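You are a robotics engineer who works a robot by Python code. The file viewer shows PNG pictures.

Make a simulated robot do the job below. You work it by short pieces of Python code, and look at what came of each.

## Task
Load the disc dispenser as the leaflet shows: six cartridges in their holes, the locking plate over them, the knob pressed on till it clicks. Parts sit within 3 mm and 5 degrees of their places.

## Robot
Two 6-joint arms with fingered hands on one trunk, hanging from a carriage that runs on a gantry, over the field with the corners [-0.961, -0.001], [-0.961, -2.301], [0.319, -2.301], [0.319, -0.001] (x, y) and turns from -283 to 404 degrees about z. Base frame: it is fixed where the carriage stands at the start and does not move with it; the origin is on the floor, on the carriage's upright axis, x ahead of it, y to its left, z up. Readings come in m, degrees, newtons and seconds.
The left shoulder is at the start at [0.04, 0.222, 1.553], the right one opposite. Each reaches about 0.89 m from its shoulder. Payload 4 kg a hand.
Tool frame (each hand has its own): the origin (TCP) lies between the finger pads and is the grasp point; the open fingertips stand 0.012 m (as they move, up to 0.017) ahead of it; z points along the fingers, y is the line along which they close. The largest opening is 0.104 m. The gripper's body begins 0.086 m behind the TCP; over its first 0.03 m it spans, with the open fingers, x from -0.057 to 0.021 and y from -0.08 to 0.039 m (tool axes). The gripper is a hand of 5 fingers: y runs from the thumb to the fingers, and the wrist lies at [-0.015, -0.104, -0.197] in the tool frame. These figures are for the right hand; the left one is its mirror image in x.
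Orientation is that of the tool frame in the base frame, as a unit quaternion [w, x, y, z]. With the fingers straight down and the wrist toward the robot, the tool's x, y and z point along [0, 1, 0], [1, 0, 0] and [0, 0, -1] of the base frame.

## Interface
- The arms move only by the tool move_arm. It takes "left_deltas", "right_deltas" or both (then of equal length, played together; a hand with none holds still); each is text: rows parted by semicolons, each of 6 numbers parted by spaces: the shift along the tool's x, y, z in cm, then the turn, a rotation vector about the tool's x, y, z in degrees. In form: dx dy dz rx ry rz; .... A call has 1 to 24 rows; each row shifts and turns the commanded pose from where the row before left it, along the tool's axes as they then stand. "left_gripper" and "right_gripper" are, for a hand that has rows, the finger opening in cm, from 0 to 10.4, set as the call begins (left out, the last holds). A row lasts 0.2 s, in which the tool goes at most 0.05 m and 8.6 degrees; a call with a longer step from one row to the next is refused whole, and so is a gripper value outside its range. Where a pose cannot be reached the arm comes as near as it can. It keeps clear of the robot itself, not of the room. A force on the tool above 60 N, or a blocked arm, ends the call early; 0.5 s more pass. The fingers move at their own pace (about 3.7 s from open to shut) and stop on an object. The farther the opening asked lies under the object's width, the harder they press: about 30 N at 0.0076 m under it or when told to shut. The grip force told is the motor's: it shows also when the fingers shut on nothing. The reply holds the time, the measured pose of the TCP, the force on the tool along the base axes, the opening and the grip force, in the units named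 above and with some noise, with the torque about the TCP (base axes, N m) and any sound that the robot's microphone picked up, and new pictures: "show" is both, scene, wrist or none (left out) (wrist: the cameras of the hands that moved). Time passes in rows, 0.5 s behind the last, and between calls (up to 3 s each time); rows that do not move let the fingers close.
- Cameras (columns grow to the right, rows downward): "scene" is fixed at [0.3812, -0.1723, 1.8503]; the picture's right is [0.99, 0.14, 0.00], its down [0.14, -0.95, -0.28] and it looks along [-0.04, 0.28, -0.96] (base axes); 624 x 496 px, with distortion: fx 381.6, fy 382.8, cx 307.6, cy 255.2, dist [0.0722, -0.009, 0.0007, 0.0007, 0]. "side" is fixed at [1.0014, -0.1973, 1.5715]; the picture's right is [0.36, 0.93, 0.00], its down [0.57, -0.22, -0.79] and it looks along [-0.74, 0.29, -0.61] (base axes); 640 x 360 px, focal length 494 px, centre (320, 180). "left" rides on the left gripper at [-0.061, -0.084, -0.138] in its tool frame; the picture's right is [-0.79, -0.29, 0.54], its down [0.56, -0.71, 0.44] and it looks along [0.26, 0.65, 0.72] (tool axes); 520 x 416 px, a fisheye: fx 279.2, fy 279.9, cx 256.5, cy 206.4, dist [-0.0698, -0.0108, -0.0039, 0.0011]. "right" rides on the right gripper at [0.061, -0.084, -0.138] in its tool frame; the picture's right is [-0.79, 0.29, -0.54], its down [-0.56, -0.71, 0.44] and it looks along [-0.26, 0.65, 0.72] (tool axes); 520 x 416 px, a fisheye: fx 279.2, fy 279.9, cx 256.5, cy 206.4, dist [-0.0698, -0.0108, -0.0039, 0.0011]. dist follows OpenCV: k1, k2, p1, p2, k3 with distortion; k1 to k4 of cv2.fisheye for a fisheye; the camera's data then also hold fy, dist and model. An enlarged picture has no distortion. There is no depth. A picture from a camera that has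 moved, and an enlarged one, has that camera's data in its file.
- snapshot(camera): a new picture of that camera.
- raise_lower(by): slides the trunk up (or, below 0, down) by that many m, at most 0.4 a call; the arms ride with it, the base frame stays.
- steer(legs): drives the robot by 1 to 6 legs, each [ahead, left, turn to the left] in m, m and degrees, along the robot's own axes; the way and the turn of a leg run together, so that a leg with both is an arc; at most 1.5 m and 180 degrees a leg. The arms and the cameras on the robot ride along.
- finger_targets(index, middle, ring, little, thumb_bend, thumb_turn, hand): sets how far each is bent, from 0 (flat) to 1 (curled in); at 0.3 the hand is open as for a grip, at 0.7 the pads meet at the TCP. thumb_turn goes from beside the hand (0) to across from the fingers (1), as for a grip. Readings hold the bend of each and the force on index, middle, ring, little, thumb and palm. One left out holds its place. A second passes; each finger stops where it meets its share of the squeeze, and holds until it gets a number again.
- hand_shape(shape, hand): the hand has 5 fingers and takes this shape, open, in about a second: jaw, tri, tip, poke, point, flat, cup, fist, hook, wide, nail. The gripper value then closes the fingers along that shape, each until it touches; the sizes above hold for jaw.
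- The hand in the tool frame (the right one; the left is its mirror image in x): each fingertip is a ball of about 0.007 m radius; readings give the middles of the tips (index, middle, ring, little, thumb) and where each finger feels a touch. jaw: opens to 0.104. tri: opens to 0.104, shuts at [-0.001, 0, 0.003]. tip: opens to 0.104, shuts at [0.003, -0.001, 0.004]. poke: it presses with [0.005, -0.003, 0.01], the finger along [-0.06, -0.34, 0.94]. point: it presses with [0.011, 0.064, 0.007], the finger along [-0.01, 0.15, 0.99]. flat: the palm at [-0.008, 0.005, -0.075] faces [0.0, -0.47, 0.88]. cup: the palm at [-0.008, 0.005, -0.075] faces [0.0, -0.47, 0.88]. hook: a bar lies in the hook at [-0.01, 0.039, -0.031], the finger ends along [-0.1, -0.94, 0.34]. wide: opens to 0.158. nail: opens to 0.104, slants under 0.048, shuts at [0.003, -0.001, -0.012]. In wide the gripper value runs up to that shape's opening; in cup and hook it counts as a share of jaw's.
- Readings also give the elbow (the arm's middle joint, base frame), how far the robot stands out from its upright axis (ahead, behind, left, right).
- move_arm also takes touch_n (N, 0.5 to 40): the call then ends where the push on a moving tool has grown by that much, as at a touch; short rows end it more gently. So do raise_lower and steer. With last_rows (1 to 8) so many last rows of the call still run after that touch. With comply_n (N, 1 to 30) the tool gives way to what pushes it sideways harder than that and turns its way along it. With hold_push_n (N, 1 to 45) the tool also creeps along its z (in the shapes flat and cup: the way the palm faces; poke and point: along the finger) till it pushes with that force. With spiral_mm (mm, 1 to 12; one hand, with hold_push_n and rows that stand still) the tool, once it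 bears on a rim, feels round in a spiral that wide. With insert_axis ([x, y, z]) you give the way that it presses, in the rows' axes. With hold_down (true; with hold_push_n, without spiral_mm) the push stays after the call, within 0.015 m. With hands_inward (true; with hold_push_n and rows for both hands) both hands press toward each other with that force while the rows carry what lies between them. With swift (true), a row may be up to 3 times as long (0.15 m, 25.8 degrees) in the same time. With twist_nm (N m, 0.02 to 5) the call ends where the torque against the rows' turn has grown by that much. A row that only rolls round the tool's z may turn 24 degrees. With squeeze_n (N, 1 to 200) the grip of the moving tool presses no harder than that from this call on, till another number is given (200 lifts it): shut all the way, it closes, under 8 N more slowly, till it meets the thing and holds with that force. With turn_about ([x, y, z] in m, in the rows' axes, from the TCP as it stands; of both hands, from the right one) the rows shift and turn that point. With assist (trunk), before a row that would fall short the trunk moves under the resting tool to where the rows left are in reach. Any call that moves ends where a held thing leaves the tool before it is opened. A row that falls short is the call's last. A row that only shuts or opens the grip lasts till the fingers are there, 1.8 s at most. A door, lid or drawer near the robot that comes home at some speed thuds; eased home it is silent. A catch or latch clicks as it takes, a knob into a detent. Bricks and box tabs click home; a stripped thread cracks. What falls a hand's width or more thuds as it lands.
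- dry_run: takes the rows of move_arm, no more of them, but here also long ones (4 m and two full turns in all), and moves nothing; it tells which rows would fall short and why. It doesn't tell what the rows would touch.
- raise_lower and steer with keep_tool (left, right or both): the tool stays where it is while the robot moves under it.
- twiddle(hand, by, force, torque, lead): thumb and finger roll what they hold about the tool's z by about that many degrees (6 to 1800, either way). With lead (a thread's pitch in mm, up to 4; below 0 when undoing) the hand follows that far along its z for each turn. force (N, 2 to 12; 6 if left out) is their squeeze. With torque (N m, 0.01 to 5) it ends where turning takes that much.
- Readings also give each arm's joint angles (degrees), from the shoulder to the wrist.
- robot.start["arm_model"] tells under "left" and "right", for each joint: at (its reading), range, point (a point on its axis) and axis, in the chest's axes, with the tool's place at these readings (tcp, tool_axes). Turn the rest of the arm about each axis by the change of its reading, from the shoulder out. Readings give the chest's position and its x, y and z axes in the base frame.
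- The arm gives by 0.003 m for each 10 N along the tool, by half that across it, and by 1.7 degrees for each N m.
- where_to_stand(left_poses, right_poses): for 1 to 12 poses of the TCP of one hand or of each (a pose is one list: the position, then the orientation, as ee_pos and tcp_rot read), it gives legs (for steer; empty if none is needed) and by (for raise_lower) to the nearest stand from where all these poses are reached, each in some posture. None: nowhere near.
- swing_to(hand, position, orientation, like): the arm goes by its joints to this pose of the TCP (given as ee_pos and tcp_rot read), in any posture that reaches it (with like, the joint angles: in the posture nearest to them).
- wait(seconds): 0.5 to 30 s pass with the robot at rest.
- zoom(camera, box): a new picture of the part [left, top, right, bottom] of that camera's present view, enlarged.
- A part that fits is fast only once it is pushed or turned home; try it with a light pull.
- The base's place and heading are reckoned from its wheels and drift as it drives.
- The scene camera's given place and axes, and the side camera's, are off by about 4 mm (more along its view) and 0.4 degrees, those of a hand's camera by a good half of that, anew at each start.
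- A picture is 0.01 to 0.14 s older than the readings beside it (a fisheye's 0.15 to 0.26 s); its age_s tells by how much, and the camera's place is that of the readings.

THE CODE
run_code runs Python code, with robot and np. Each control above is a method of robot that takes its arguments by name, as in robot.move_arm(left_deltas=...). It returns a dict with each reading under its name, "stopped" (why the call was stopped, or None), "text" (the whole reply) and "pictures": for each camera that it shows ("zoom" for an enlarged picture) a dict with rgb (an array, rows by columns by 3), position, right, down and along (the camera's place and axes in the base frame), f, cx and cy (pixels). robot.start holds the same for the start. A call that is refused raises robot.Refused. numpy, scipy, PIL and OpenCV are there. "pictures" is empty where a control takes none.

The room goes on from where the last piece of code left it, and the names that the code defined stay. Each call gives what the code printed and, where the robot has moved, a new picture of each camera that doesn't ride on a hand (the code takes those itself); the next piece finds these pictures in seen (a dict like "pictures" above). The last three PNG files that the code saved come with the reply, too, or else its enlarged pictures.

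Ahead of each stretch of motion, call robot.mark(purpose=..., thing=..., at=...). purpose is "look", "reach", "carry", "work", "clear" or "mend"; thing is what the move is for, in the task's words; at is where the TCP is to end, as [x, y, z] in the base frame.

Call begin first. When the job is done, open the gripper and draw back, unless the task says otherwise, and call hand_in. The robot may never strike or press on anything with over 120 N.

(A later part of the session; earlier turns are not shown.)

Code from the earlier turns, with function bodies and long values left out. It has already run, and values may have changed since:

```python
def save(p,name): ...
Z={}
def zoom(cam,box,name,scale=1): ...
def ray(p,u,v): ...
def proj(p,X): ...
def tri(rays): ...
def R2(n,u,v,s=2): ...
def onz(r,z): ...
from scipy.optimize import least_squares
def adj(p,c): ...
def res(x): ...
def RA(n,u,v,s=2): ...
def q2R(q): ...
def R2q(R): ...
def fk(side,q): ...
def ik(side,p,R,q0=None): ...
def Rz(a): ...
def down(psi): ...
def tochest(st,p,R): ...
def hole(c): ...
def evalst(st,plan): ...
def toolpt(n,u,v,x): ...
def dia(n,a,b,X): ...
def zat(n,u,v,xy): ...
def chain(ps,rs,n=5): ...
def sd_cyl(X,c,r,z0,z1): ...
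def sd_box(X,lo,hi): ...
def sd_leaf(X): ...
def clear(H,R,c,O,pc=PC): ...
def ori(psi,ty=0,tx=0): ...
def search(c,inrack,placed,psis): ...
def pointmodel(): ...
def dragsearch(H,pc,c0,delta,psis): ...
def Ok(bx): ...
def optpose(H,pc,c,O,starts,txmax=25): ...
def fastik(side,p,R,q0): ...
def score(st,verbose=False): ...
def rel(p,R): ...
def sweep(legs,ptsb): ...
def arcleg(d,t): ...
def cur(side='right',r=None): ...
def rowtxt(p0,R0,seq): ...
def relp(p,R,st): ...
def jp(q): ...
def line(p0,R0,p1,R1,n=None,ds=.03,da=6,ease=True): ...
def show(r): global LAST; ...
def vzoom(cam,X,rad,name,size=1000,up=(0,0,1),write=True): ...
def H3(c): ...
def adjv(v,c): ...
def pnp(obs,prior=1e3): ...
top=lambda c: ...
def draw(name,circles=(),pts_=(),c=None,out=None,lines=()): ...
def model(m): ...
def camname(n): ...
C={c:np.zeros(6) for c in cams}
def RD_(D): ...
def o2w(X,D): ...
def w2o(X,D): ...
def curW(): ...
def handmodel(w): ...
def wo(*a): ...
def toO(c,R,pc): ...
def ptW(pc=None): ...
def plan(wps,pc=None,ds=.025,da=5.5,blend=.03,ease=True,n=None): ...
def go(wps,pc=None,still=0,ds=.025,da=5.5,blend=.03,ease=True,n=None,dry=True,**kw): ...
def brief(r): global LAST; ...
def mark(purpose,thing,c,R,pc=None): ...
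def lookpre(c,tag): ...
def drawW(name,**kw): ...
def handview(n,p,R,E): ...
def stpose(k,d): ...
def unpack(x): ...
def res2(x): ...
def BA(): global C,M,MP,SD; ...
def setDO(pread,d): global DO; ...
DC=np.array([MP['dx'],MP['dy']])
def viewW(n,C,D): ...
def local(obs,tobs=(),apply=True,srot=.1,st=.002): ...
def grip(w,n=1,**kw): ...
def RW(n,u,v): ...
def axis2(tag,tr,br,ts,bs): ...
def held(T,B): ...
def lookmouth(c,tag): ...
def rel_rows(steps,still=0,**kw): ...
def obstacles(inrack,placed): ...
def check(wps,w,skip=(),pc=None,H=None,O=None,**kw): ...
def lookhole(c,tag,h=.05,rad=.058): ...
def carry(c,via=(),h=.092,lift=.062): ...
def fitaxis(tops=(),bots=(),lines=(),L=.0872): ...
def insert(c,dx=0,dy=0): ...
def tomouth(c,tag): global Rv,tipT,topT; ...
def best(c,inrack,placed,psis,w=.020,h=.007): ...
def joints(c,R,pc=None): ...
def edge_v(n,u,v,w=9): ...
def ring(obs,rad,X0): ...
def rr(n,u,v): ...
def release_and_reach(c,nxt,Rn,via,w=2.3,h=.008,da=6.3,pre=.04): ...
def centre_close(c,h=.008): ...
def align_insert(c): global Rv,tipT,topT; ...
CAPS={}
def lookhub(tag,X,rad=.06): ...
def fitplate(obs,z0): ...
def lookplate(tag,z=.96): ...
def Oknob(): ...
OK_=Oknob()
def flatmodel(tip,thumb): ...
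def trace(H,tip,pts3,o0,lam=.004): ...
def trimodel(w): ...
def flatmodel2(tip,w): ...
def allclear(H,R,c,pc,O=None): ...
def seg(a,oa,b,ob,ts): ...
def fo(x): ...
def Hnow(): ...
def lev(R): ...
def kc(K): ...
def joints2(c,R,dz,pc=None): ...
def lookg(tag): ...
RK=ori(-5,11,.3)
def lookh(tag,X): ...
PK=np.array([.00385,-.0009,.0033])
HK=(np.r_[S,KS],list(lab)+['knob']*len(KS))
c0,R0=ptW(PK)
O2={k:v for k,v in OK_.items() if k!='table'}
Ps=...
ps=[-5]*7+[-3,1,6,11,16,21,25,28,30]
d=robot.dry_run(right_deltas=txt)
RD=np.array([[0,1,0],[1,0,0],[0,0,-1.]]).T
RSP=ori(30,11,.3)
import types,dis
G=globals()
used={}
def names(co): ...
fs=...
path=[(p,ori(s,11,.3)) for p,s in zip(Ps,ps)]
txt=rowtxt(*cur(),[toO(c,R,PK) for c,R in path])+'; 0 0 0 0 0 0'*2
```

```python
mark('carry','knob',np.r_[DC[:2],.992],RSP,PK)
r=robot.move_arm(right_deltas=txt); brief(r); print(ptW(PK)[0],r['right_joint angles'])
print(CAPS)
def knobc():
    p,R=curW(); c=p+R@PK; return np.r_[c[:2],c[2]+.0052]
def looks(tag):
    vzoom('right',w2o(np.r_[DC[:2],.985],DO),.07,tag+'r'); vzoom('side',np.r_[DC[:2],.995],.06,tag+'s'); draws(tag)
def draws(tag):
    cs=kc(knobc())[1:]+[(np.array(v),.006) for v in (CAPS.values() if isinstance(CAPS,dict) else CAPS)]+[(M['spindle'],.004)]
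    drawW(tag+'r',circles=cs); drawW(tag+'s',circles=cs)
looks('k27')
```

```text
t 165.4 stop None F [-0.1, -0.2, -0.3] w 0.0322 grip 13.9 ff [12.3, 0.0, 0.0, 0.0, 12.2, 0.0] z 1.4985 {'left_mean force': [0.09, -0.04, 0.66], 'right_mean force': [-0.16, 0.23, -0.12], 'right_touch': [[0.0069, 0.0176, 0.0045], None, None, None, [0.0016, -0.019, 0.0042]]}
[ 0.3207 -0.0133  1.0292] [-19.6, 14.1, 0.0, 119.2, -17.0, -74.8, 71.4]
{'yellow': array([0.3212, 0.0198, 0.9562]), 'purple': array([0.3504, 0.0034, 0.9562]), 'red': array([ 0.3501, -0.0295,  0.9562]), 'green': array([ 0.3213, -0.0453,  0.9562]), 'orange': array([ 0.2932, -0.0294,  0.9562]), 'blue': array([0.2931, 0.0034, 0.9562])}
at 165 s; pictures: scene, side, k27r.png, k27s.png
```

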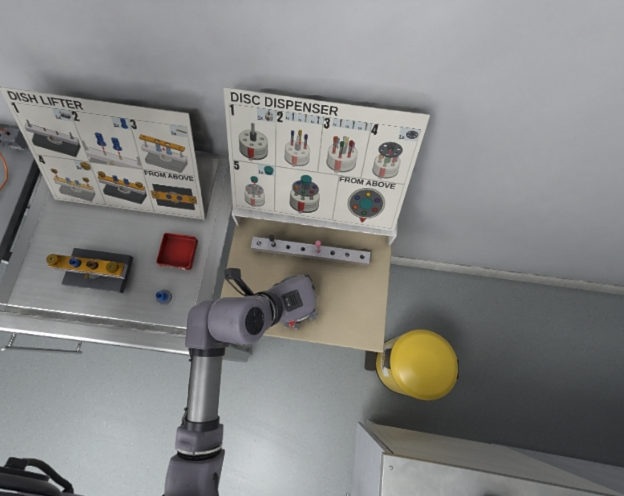

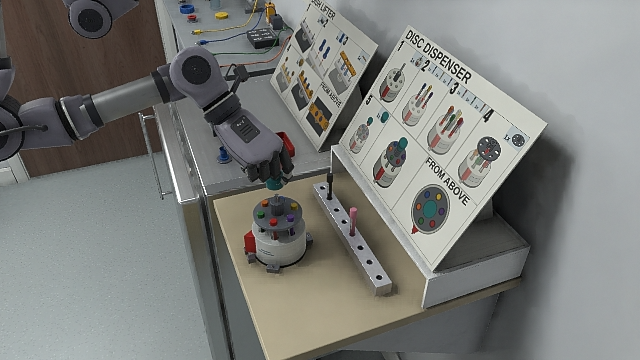

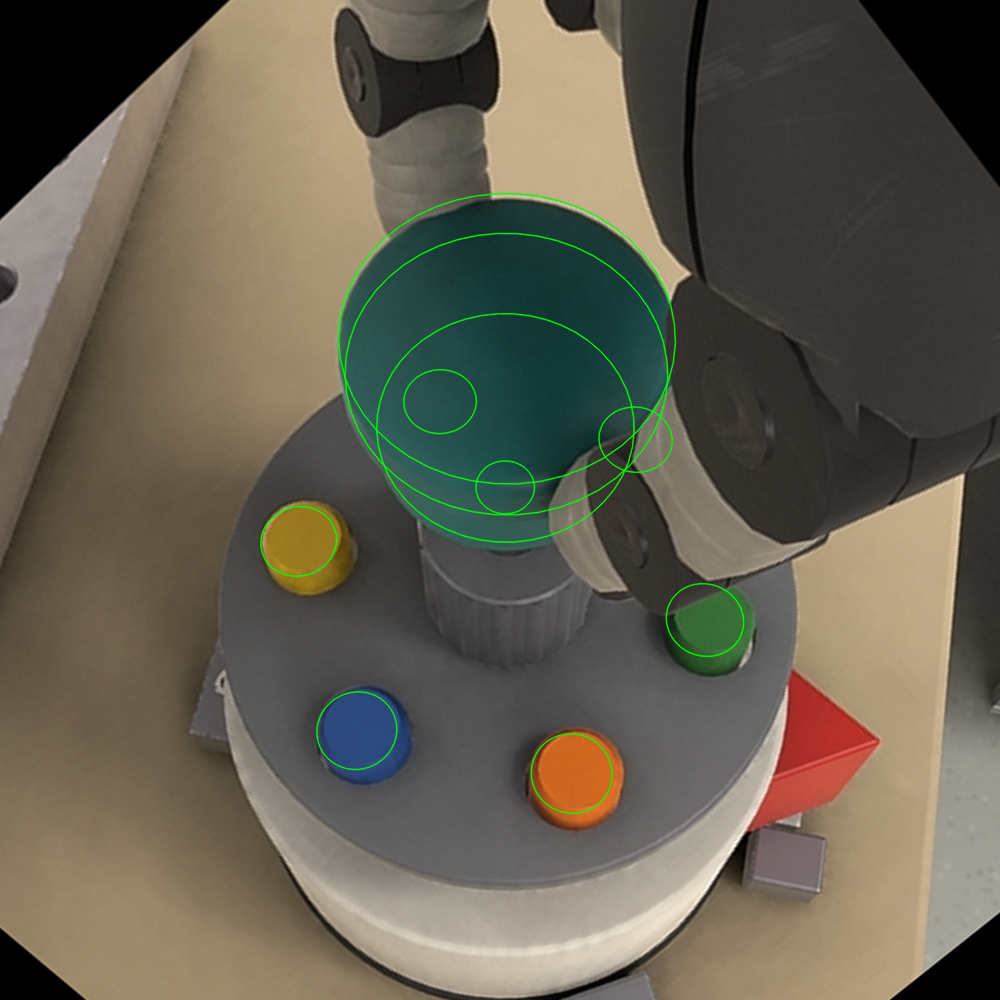

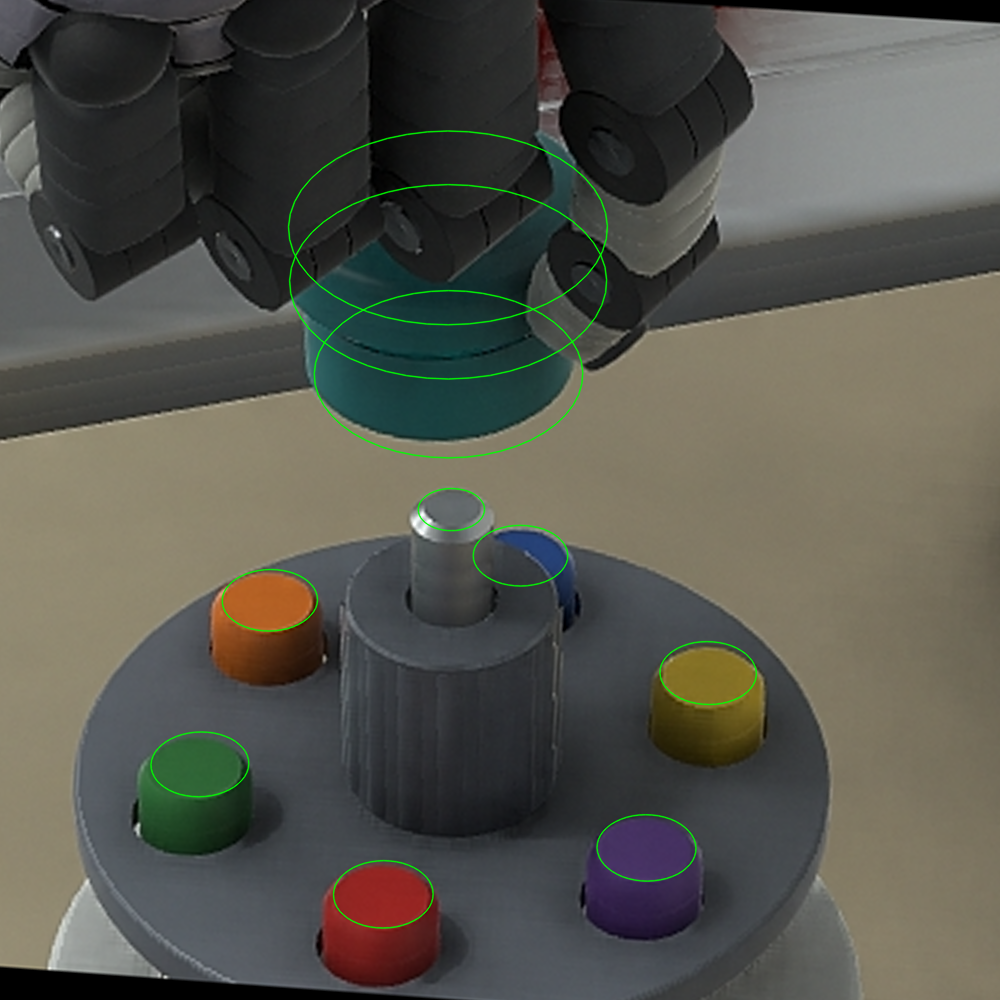

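```python
local([('k27r',302,539,CAPS['yellow']),('k27r',359,730,CAPS['blue']),('k27r',577,774,CAPS['orange']),('k27r',710,621,CAPS['green'])])
kk=knobc()
vzoom('right',w2o(kk-[0,0,.014],DO),.032,'k28r'); vzoom('side',kk-[0,0,.03],.035,'k28s')
from PIL import Image
for n_ in('k28r','k28s'):
    im_=Z[n_]['rgb'].astype(float); Image.fromarray(np.clip(255*(im_/255)**.65,0,255).astype(np.uint8)).save(n_+'.png')
print(kk)
```

```text
local shift mm [ 0.2804  0.701  -1.2785] deg [-0.0153 -0.0041  0.0476] res [-0.3  0.8  0.7  0.3 -0.6 -0.1  0.1 -1. ]
offset now [ 0.4964  0.9229 -1.6893] [-0.1802 -0.0377  0.4117]
[ 0.3209 -0.0126  1.0331]
at 165 s; pictures: k28r.png, k28s.png
```

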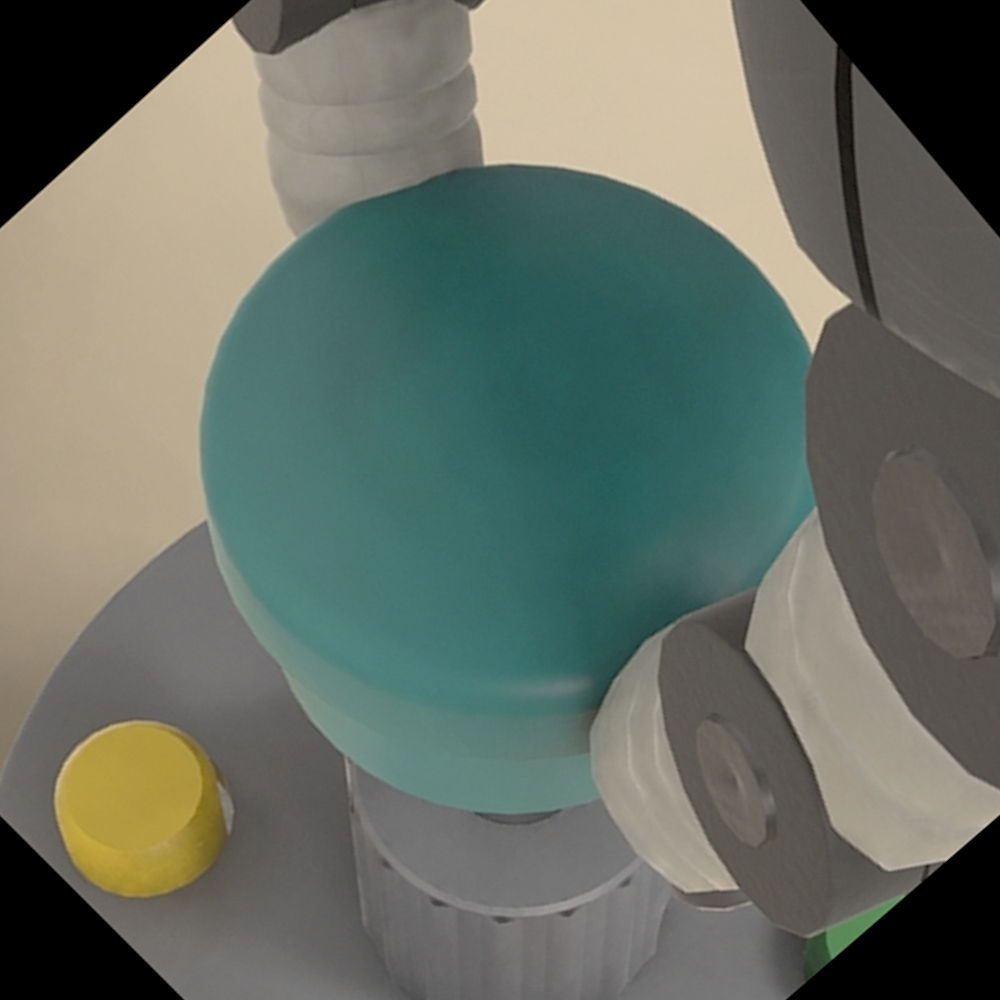

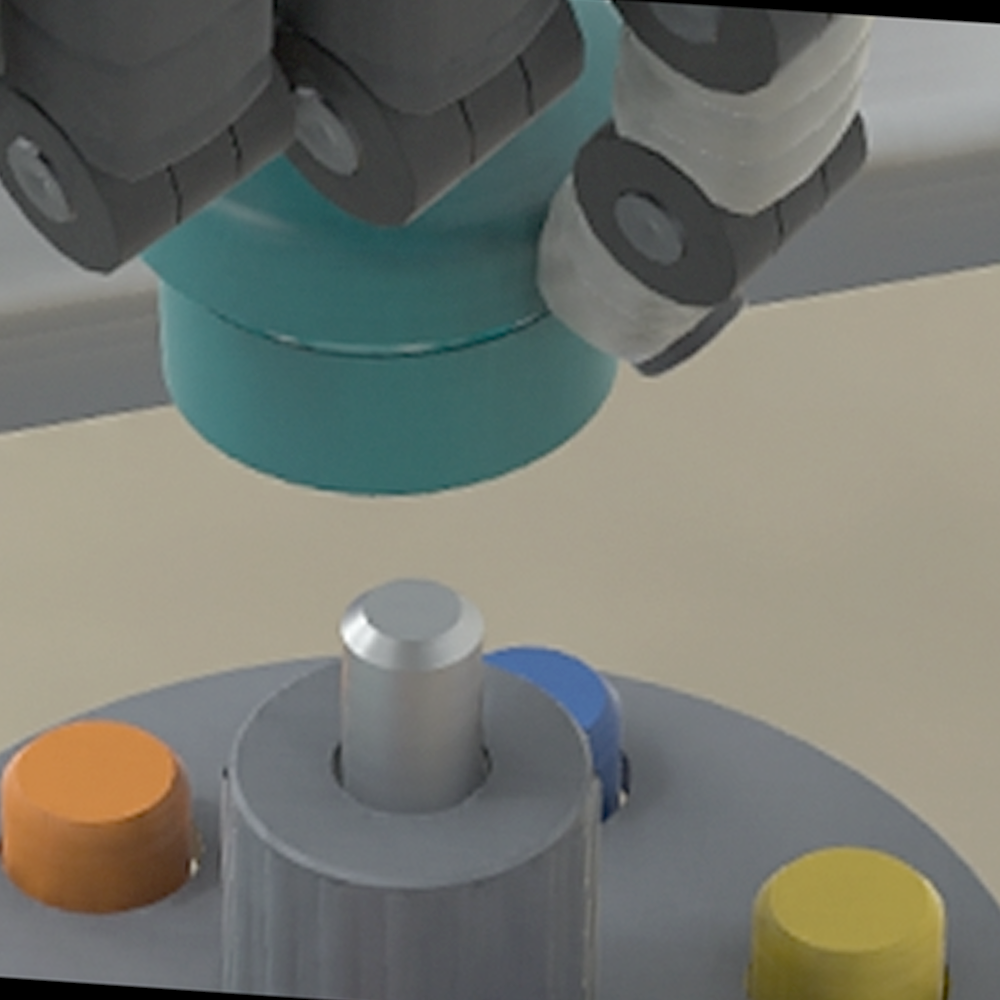

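```python
KE=[('k28s','b',[(166,375),(180,412),(220,450),(300,485),(385,495),(470,483),(550,450),(595,412),(615,370)]),
('k28s','d',[(145,258),(205,308),(280,340),(380,353),(470,343),(545,316)]),
('k28r','b',[(290,686),(320,731),(400,788),(515,813),(595,801)]),
('k28r','d',[(280,667),(350,722),(430,750),(520,759),(588,752)]),
('k28r','t',[(201,440),(215,360),(270,265),(350,204),(440,172),(510,164),(600,177),(690,213),(770,283),(812,355)])]
def kcirc(x,which):
    a_=np.array([x[3],x[4],1.]); a_/=np.linalg.norm(a_); u_=np.cross([0,1,0],a_); u_/=np.linalg.norm(u_); v_=np.cross(a_,u_)
    h_,r_={'b':(0,x[5]),'d':(x[7],x[6]),'t':(x[8],x[6])}[which]
    t_=np.linspace(0,2*np.pi,721); return x[:3]+a_*h_+r_*(np.outer(np.cos(t_),u_)+np.outer(np.sin(t_),v_))
def kres(x,KE=KE):
    o_=[]
    for n_,w_,uv_ in KE:
        q_=proj(viewW(n_,C,DO),kcirc(x,w_)); cn=q_.mean(0)
        for z_ in uv_:
            i_=np.argmin(((q_[:-1]-z_)**2).sum(1)); tg=q_[i_+1]-q_[i_]; nn=np.array([tg[1],-tg[0]])/np.linalg.norm(tg); nn*=np.sign(nn@(q_[i_]-cn)); o_.append(nn@(np.array(z_)-q_[i_])/2)
    return np.r_[o_,(x[7]-.0135)/.001,(x[8]-.0215)/.001]
x0_=np.r_[kk-[0,0,.024],0,0,.016,.0187,.0135,.0215]
s_=least_squares(kres,x0_,x_scale=[1e-3]*3+[.02]*2+[1e-3]*4,diff_step=1e-5)
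xk=s_.x; print(xk[:3],'tilt',np.degrees(xk[3:5]),xk[5:]*1000,np.round(s_.fun,1))
print('sd',np.sqrt(np.diag(np.linalg.inv(s_.jac.T@s_.jac)))*np.r_[[1000]*3,57,57,[1000]*4])
print('spindle',M['spindle'],proj(viewW('k28s',C,DO),M['spindle']),onz(RW('k28s',413,610),.99),DC)
print('hub', ring([('k28s',411,886),('k28r',515,916)],.0128,np.r_[DC[:2],.9735]))
print('pinch',ptW(PK)[0])
```

```text
[ 0.3186 -0.0135  1.0115] tilt [-0.0255  0.1017] [15.8927 18.6337 14.62   21.8337] [ 2.6  3.9  3.2  2.2  0.8 -1.3 -2.5 -2.7 -3.1  2.8  1.8  1.9  0.8 -1.1 -3.6  2.   1.4 -1.  -2.2 -2.5  1.8  1.7 -0.7 -2.2 -2.3  1.4  0.8  1.9  1.8  1.4  1.2
 -0.7 -1.3 -3.1 -3.8  1.1  0.3]
sd [0.1017 0.0784 0.1544 0.2934 0.3008 0.0942 0.0987 0.2203 0.316 ]
spindle [ 0.3216 -0.0133  0.99  ] [[410.5768 612.7992]] [ 0.3213 -0.013   0.99  ] [ 0.3216 -0.0133]
ring [0.7523 0.0315 2.6798] [ 3.3 -0.5  3.4  1.3]
hub [ 0.3223 -0.0132  0.9762]
pinch [ 0.3209 -0.0126  1.0279]
at 165 s; pictures: none, as the robot has not moved
```

```python
sc_=np.r_[[1e-3]*3,[np.pi/180]*2,[1e-3]*4]
def gn(fun,x0,sc,it=12):
    x=x0.copy()
    for _ in range(it):
        r0=fun(x); J=np.stack([(fun(x+sc*e_*.1)-fun(x-sc*e_*.1))/.2 for e_ in np.eye(len(x))],1)
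        x=x-sc*np.linalg.lstsq(J,r0,rcond=None)[0]
    return x,fun(x),np.sqrt(np.diag(np.linalg.inv(J.T@J)))
xk,rs_,sd_=gn(kres,xk,sc_); print(np.round(xk[:3]*1000,2),'tilt',np.degrees(xk[3:5]),xk[5:]*1000,np.round(rs_,1),sd_)
# hub top circle in the same two pictures
HE=[('k28s',[(231,772),(250,822),(310,868),(411,887),(510,868),(570,826),(592,772),(575,718),(290,680)]),('k28r',[(362,835),(395,878),(450,907),(515,916),(580,903),(630,872)])]
def hres(x):
    o_=[]; t_=np.linspace(0,2*np.pi,721)
    for n_,uv_ in HE:
        q_=proj(viewW(n_,C,DO),x[:3]+x[3]*np.stack([np.cos(t_),np.sin(t_),0*t_],1)); cn=q_.mean(0)
        for z_ in uv_:
            i_=np.argmin(((q_[:-1]-z_)**2).sum(1)); tg=q_[i_+1]-q_[i_]; nn=np.array([tg[1],-tg[0]])/np.linalg.norm(tg); nn*=np.sign(nn@(q_[i_]-cn)); o_.append(nn@(np.array(z_)-q_[i_])/2)
    return np.array(o_)
xh,rs_,sd_=gn(hres,np.r_[DC[:2],.9735,.0128],np.ones(4)*1e-3); print(np.round(xh*1000,2),np.round(rs_,1),sd_)
```

```text
[ 318.63  -13.45 1011.49] tilt [-0.0191  0.0486] [15.8926 18.6389 14.6323 21.8247] [ 2.7  3.9  3.2  2.2  0.8 -1.3 -2.5 -2.7 -3.2  2.7  1.7  1.9  0.8 -1.  -3.6  1.9  1.3 -1.1 -2.2 -2.5  1.8  1.7 -0.7 -2.1 -2.3  1.4  0.8  1.9  1.8  1.4  1.2
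 -0.6 -1.3 -3.1 -3.8  1.1  0.3] [0.0989 0.0771 0.1503 0.29   0.2973 0.09   0.0982 0.2142 0.3113]
[322.24 -13.17 976.2   12.94] [ 1.3  1.2  1.6  0.6 -0.1 -0.9 -1.9 -1.3  1.8  2.8  2.9  0.4 -1.8 -2.7 -3.2] [0.0764 0.0614 0.1111 0.0588]
at 165 s; pictures: none, as the robot has not moved
```

```python
r=rel_rows([(.0013,.0001,-.006),(.0012,.0001,-.007),(.0006,.00005,-.005)],still=2)
print(ptW(PK)[0])
xk2=xk.copy(); xk2[:3]+=[.0031,.00025,-.018]
vzoom('right',w2o(np.r_[DC[:2],.99],DO),.045,'k29r'); vzoom('side',np.r_[DC[:2],.99],.035,'k29s')
cs_=[(xk2[:3],.0159),(xk2[:3]+[0,0,.0146],.01864),(xk2[:3]+[0,0,.0218],.01864),(xh[:3],xh[3])]+[(v,.0055) for v in CAPS.values()]
drawW('k29r',circles=cs_); drawW('k29s',circles=cs_)
```

```text
t 166.5 stop None F [-0.8, -0.7, -0.1] w 0.0322 grip 14.7 ff [12.2, 0.1, 0.0, 0.1, 12.1, 0.0] z 1.4985 {'left_mean force': [-0.16, 0.33, 0.09], 'right_mean force': [0.15, 0.29, -0.67], 'right_touch': [[0.0078, 0.0164, 0.0036], None, None, None, [0.0008, -0.0192, 0.0044]]}
[ 0.3251 -0.0132  1.0099]
at 167 s; pictures: scene, side, k29r.png, k29s.png
```

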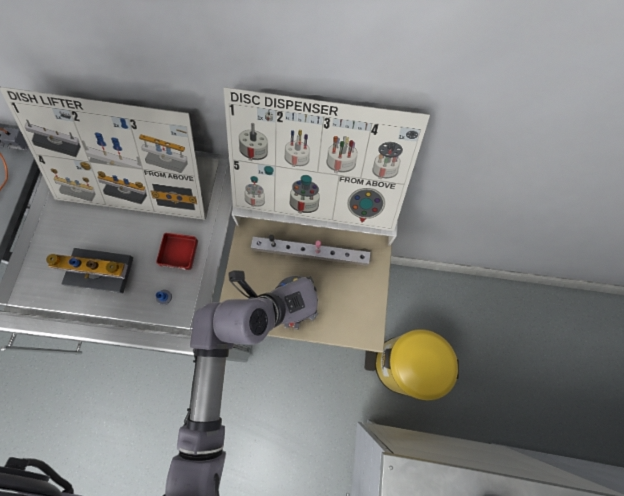

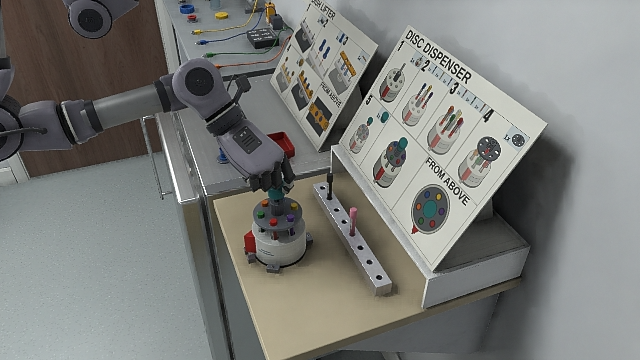

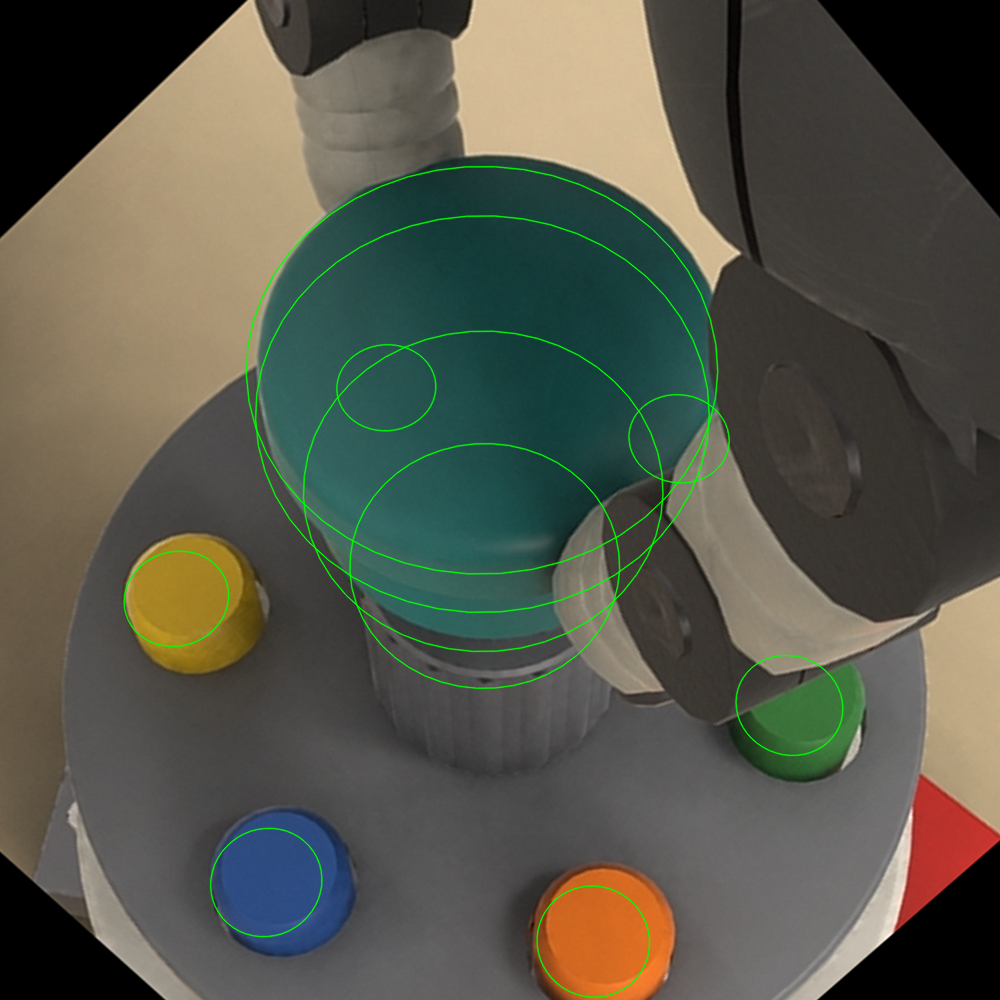

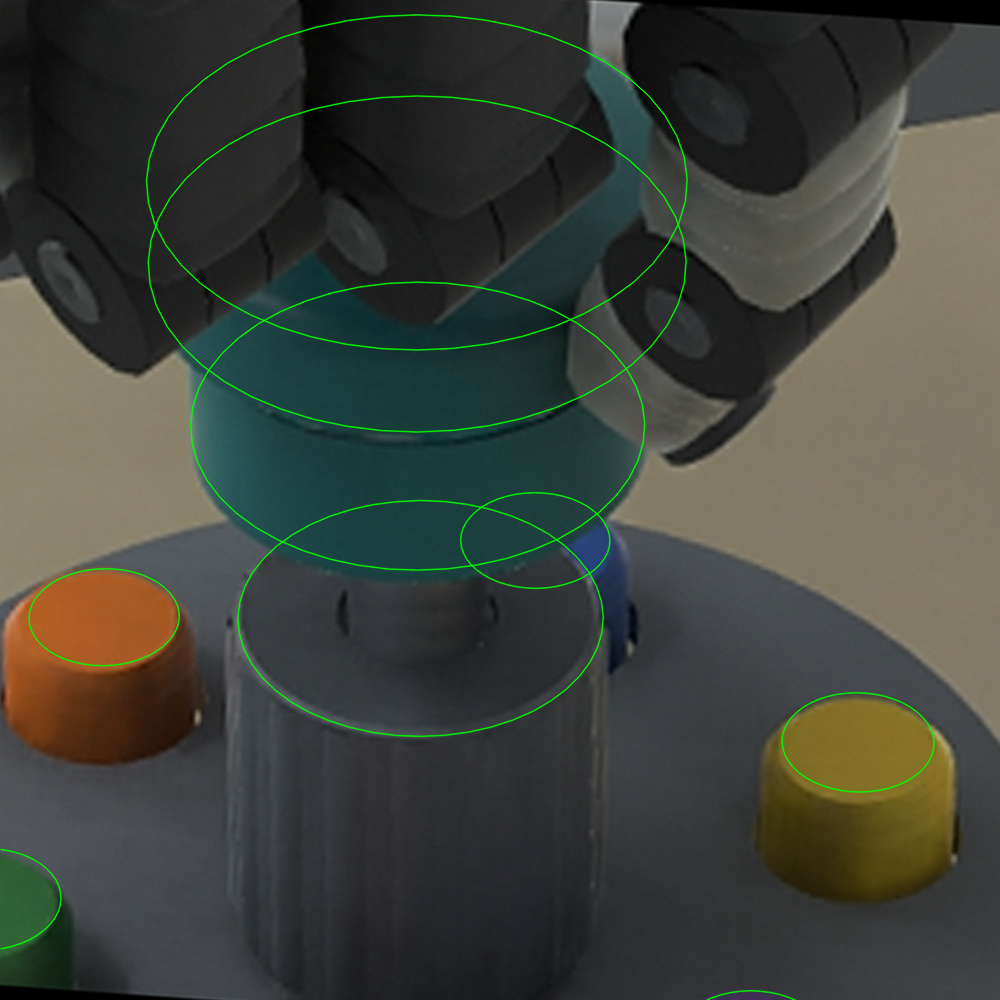

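```python
z_start=ptW(PK)[0].copy()
r=rel_rows([(-.0002,0,-.003)]+[(0,0,-.003)]*5,touch_n=4)
print(r['text'].split('\n')[0:1],(ptW(PK)[0]-z_start)*1000)
def lookf(tag,dz):
    vzoom('right',w2o(np.r_[DC[:2],.985],DO),.045,tag+'r'); vzoom('side',np.r_[DC[:2],.99],.035,tag+'s')
    b_=np.r_[.3219,-.0132,dz]
    cs_=[(b_,.0159),(b_+[0,0,.0146],.01864),(xh[:3],xh[3])]
    drawW(tag+'s',circles=cs_)
lookf('k30',.9929+(ptW(PK)[0]-z_start)[2])
```

```text
t 168.4 stop stopped in row 6 (right hand): the force on the tool changed by as much as was asked; the commanded pose now lies on the row's line, as far along as the tool got F [0.2, 1.2, 0.7] w 0.0322 grip 13.6 ff [12.6, 0.0, 0.0, 0.0, 12.5, 0.0] z 1.4985 {'right_touch': [[0.0071, 0.0174, 0.0044], None, None, None, [0.0024, -0.02, 0.0046]], 'heard': 'snap', 'stopped in row 6 (right hand)': "the force on the tool changed by as much as was asked; the commanded pose now lies on the row's line, as far along as the tool got"}
['time_s: 168.4'] [  0.1933   1.6558 -15.1967]
at 168 s; pictures: scene, side, k30r.png, k30s.png
```

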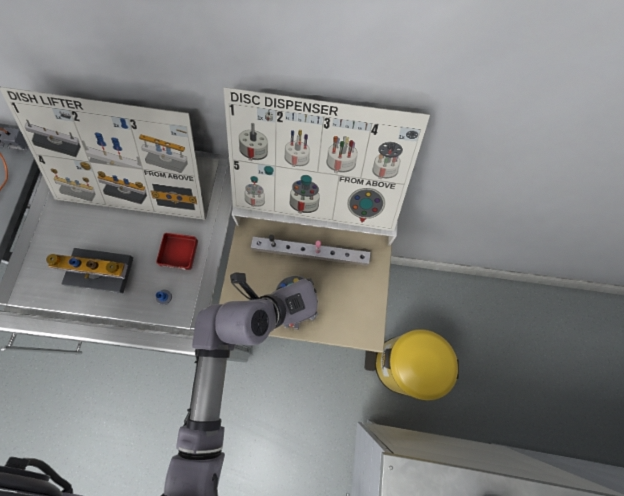

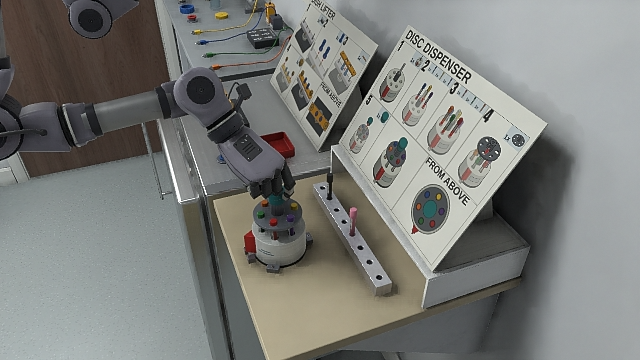

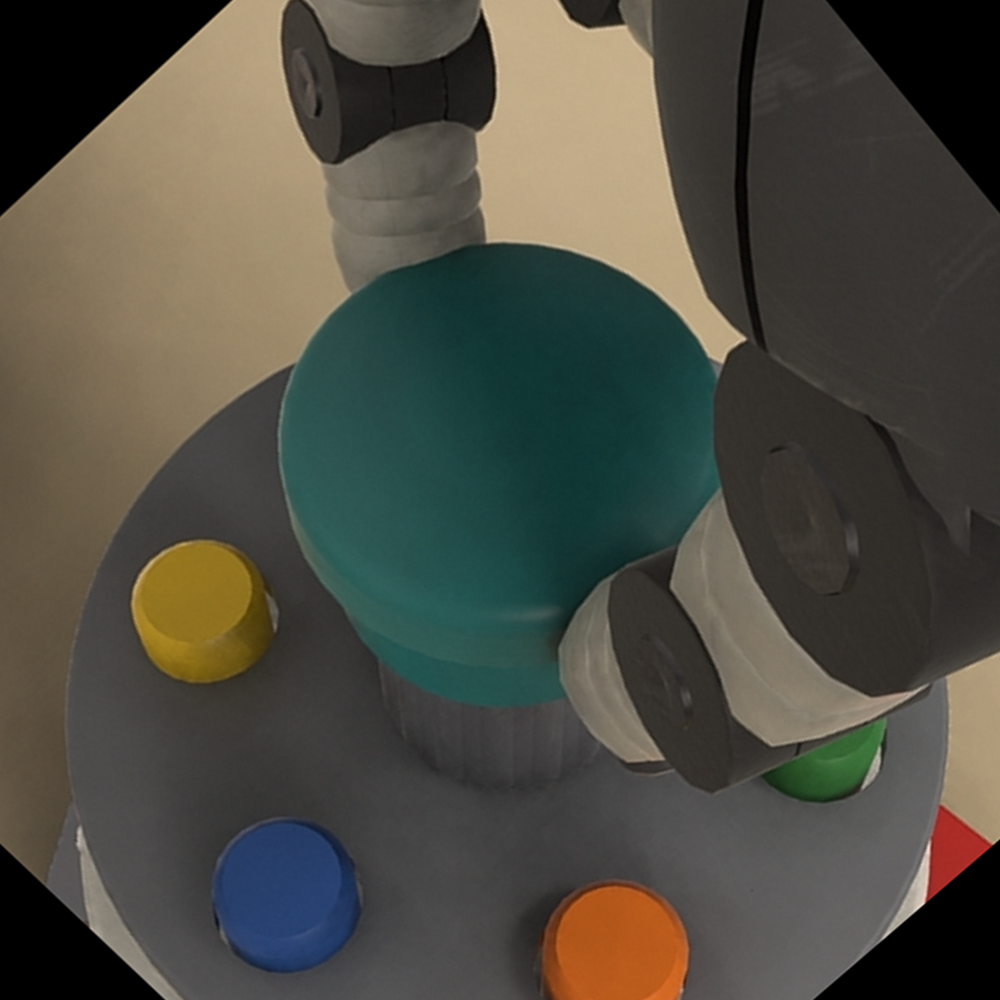

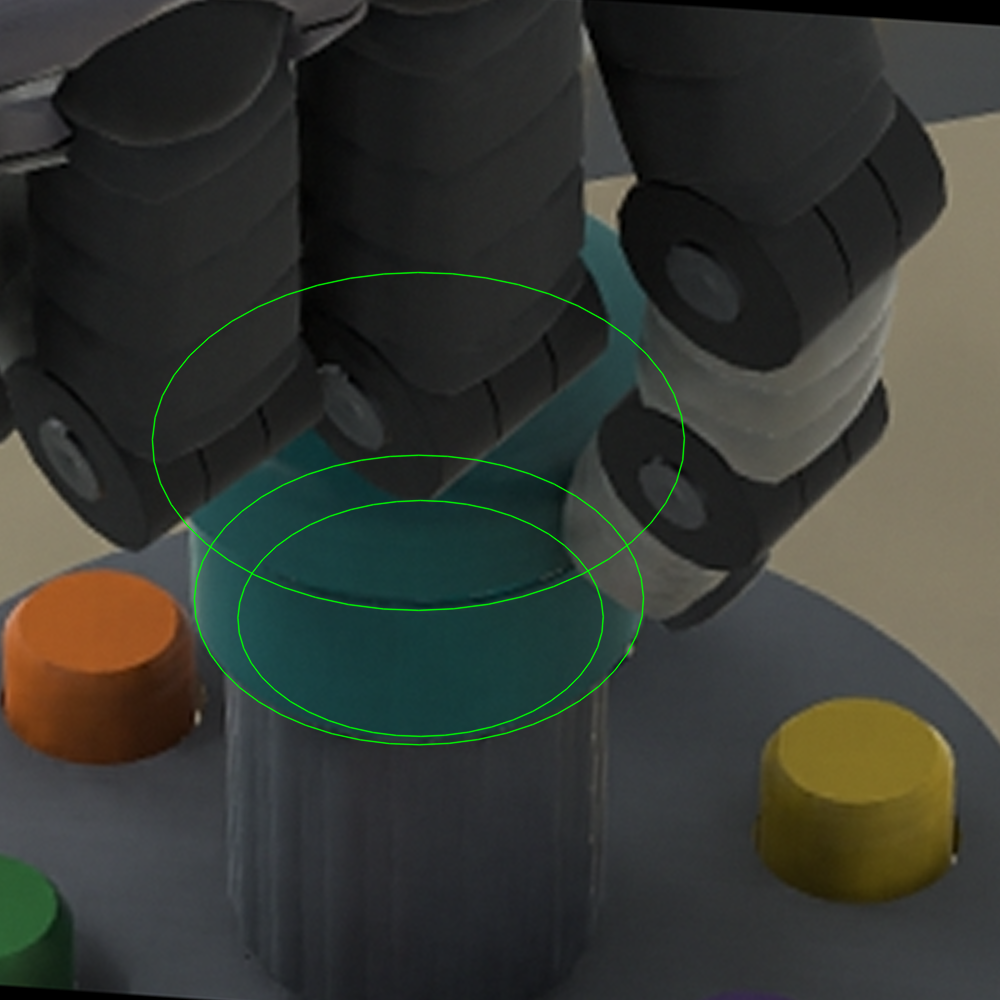

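```python
print([l for l in r['text'].split('\n') if 'heard' in l or 'snap' in l])
c1,R1=ptW(PK)
mark('work','knob',c1-[0,0,.002],R1,PK)
r=robot.move_arm(right_deltas='; '.join(['0 0 0 0 0 0']*4),hold_push_n=10,insert_axis=[float(v) for v in R1.T@np.array([0,0,-1.])]); brief(r)
print((ptW(PK)[0]-c1)*1000)
lookf('k31',.9765)
```

```text
['heard: snap']
t 169.4 stop None F [-1.9, 0.1, 9.5] w 0.0325 grip 13.8 ff [13.0, 0.1, 0.1, 0.0, 15.7, 0.0] z 1.4986 {'left_mean force': [-0.26, 0.38, 0.06], 'right_mean force': [-1.44, -0.03, 7.23], 'right_touch': [[0.0071, 0.0165, 0.0038], None, None, None, [0.002, -0.0191, 0.0039]]}
[-0.1983 -0.3963 -0.5875]
at 169 s; pictures: scene, side, k31r.png, k31s.png
```

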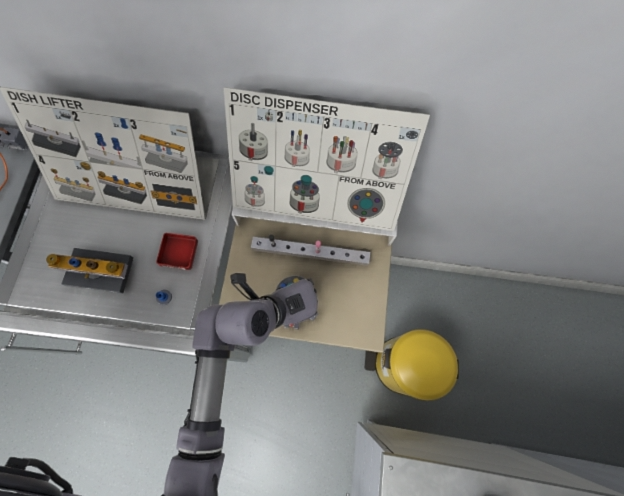

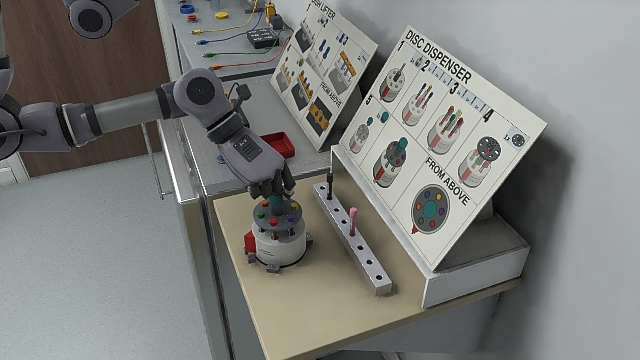

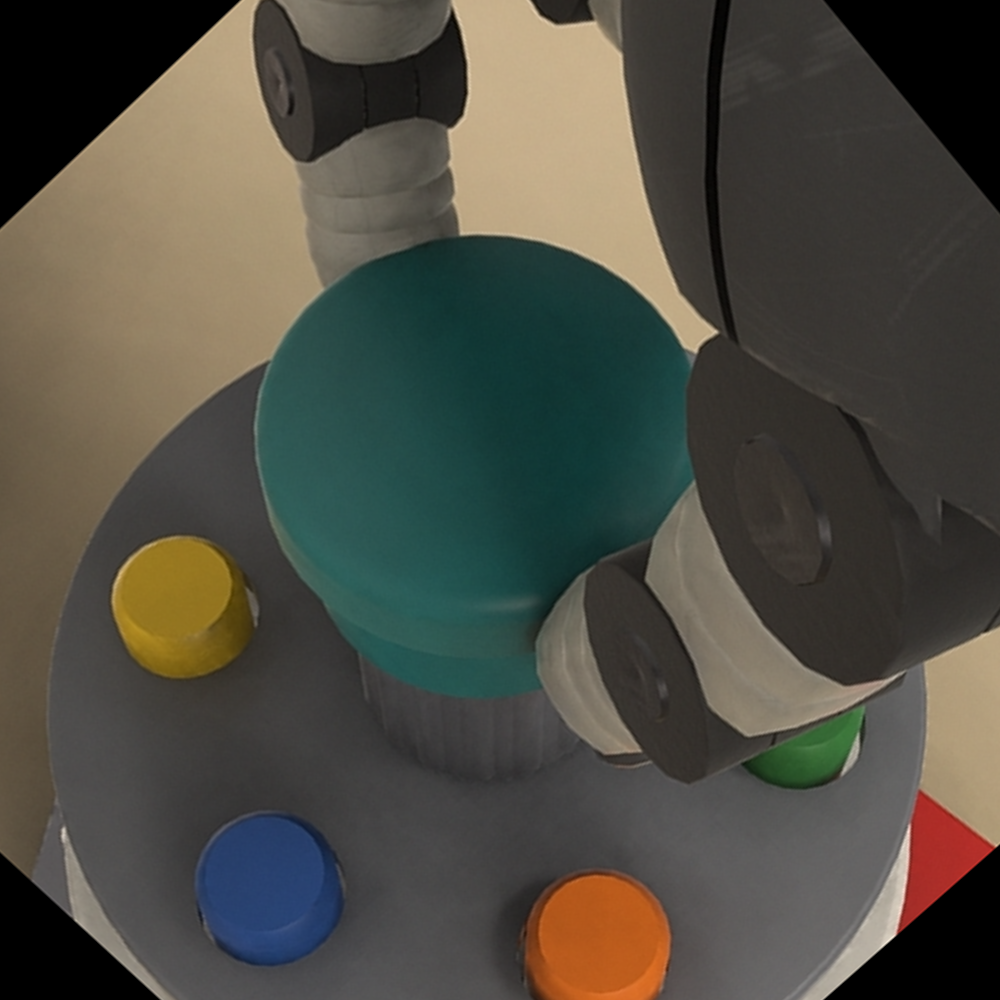

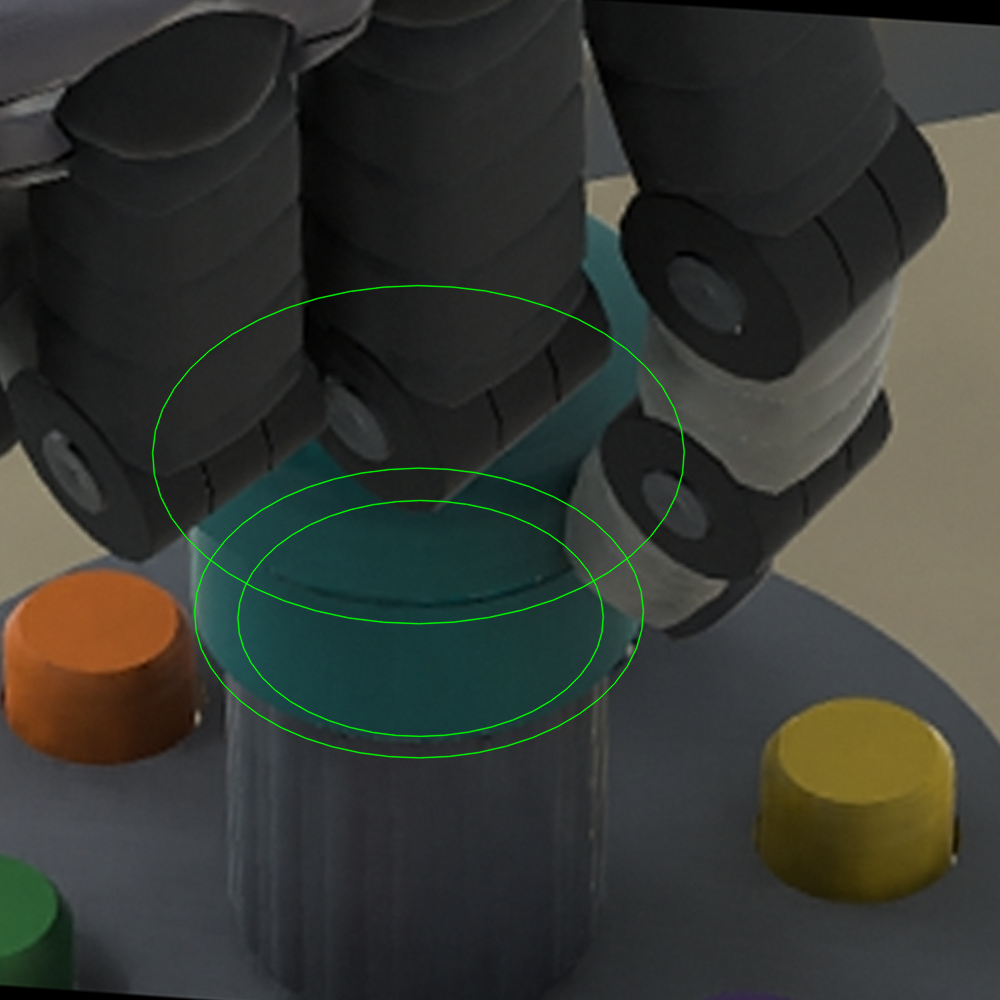

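```python
s0=robot.snapshot(camera='side'); print(s0['text'][:1500]); print(s0.keys())
print([l for l in r['text'].split('\n') if not l.startswith('left') and not l.startswith('right_')])
```

```text
taken
dict_keys(['stopped', 'text', 'taken', 'pictures'])
['time_s: 169.4', "right joints allow a turn about the tool's z of: [70.0, -190.0]", 'trunk travel left (down, up): [-0.671, 0.129]', 'robot x, y, heading: [-0.0806, -0.3751, 88.5]', 'stands out: [0.516, 0.104, 0.324, 0.459]', 'chest position: [-0.0788, -0.3716, 1.4986]', 'chest axes: [[0.026, 0.9997, 0.0003], [-0.9997, 0.026, -0.0001], [-0.0001, -0.0003, 1.0]]']
at 169 s; pictures: none, as the robot has not moved
```

```python
mark('work','knob',c1+[0,0,.001],R1,PK)
r=rel_rows([(0,0,.001)]); fz=r['right_force'][2]
dz_=float(np.clip((fz+3)/2.6,0,4.5))/1000; print(fz,dz_)
if dz_>.0003:
    r=rel_rows([(0,0,dz_*.6),(0,0,dz_*.4)],still=3)
print((ptW(PK)[0]-c1)*1000)
lookf('k32',.9782)
```

```text
t 169.9 stop None F [-3.1, 0.2, 8.7] w 0.0324 grip 13.9 ff [13.1, 0.0, 0.0, 0.0, 15.5, 0.0] z 1.4985 {'right_touch': [[0.007, 0.0169, 0.0031], None, None, None, [0.0012, -0.0186, 0.0043]]}
8.7 0.0045
t 171.0 stop None F [0.2, 2.0, 0.2] w 0.0322 grip 14.5 ff [12.7, 0.0, 0.0, 0.0, 12.1, 0.0] z 1.4985 {'left_mean force': [0.07, -0.07, 0.21], 'right_mean force': [-0.61, 1.16, 0.97], 'right_touch': [[0.0071, 0.0164, 0.0038], None, None, None, [0.0015, -0.0194, 0.0037]]}
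[-0.4046 -1.2959  0.1293]
at 171 s; pictures: scene, side, k32r.png, k32s.png
```

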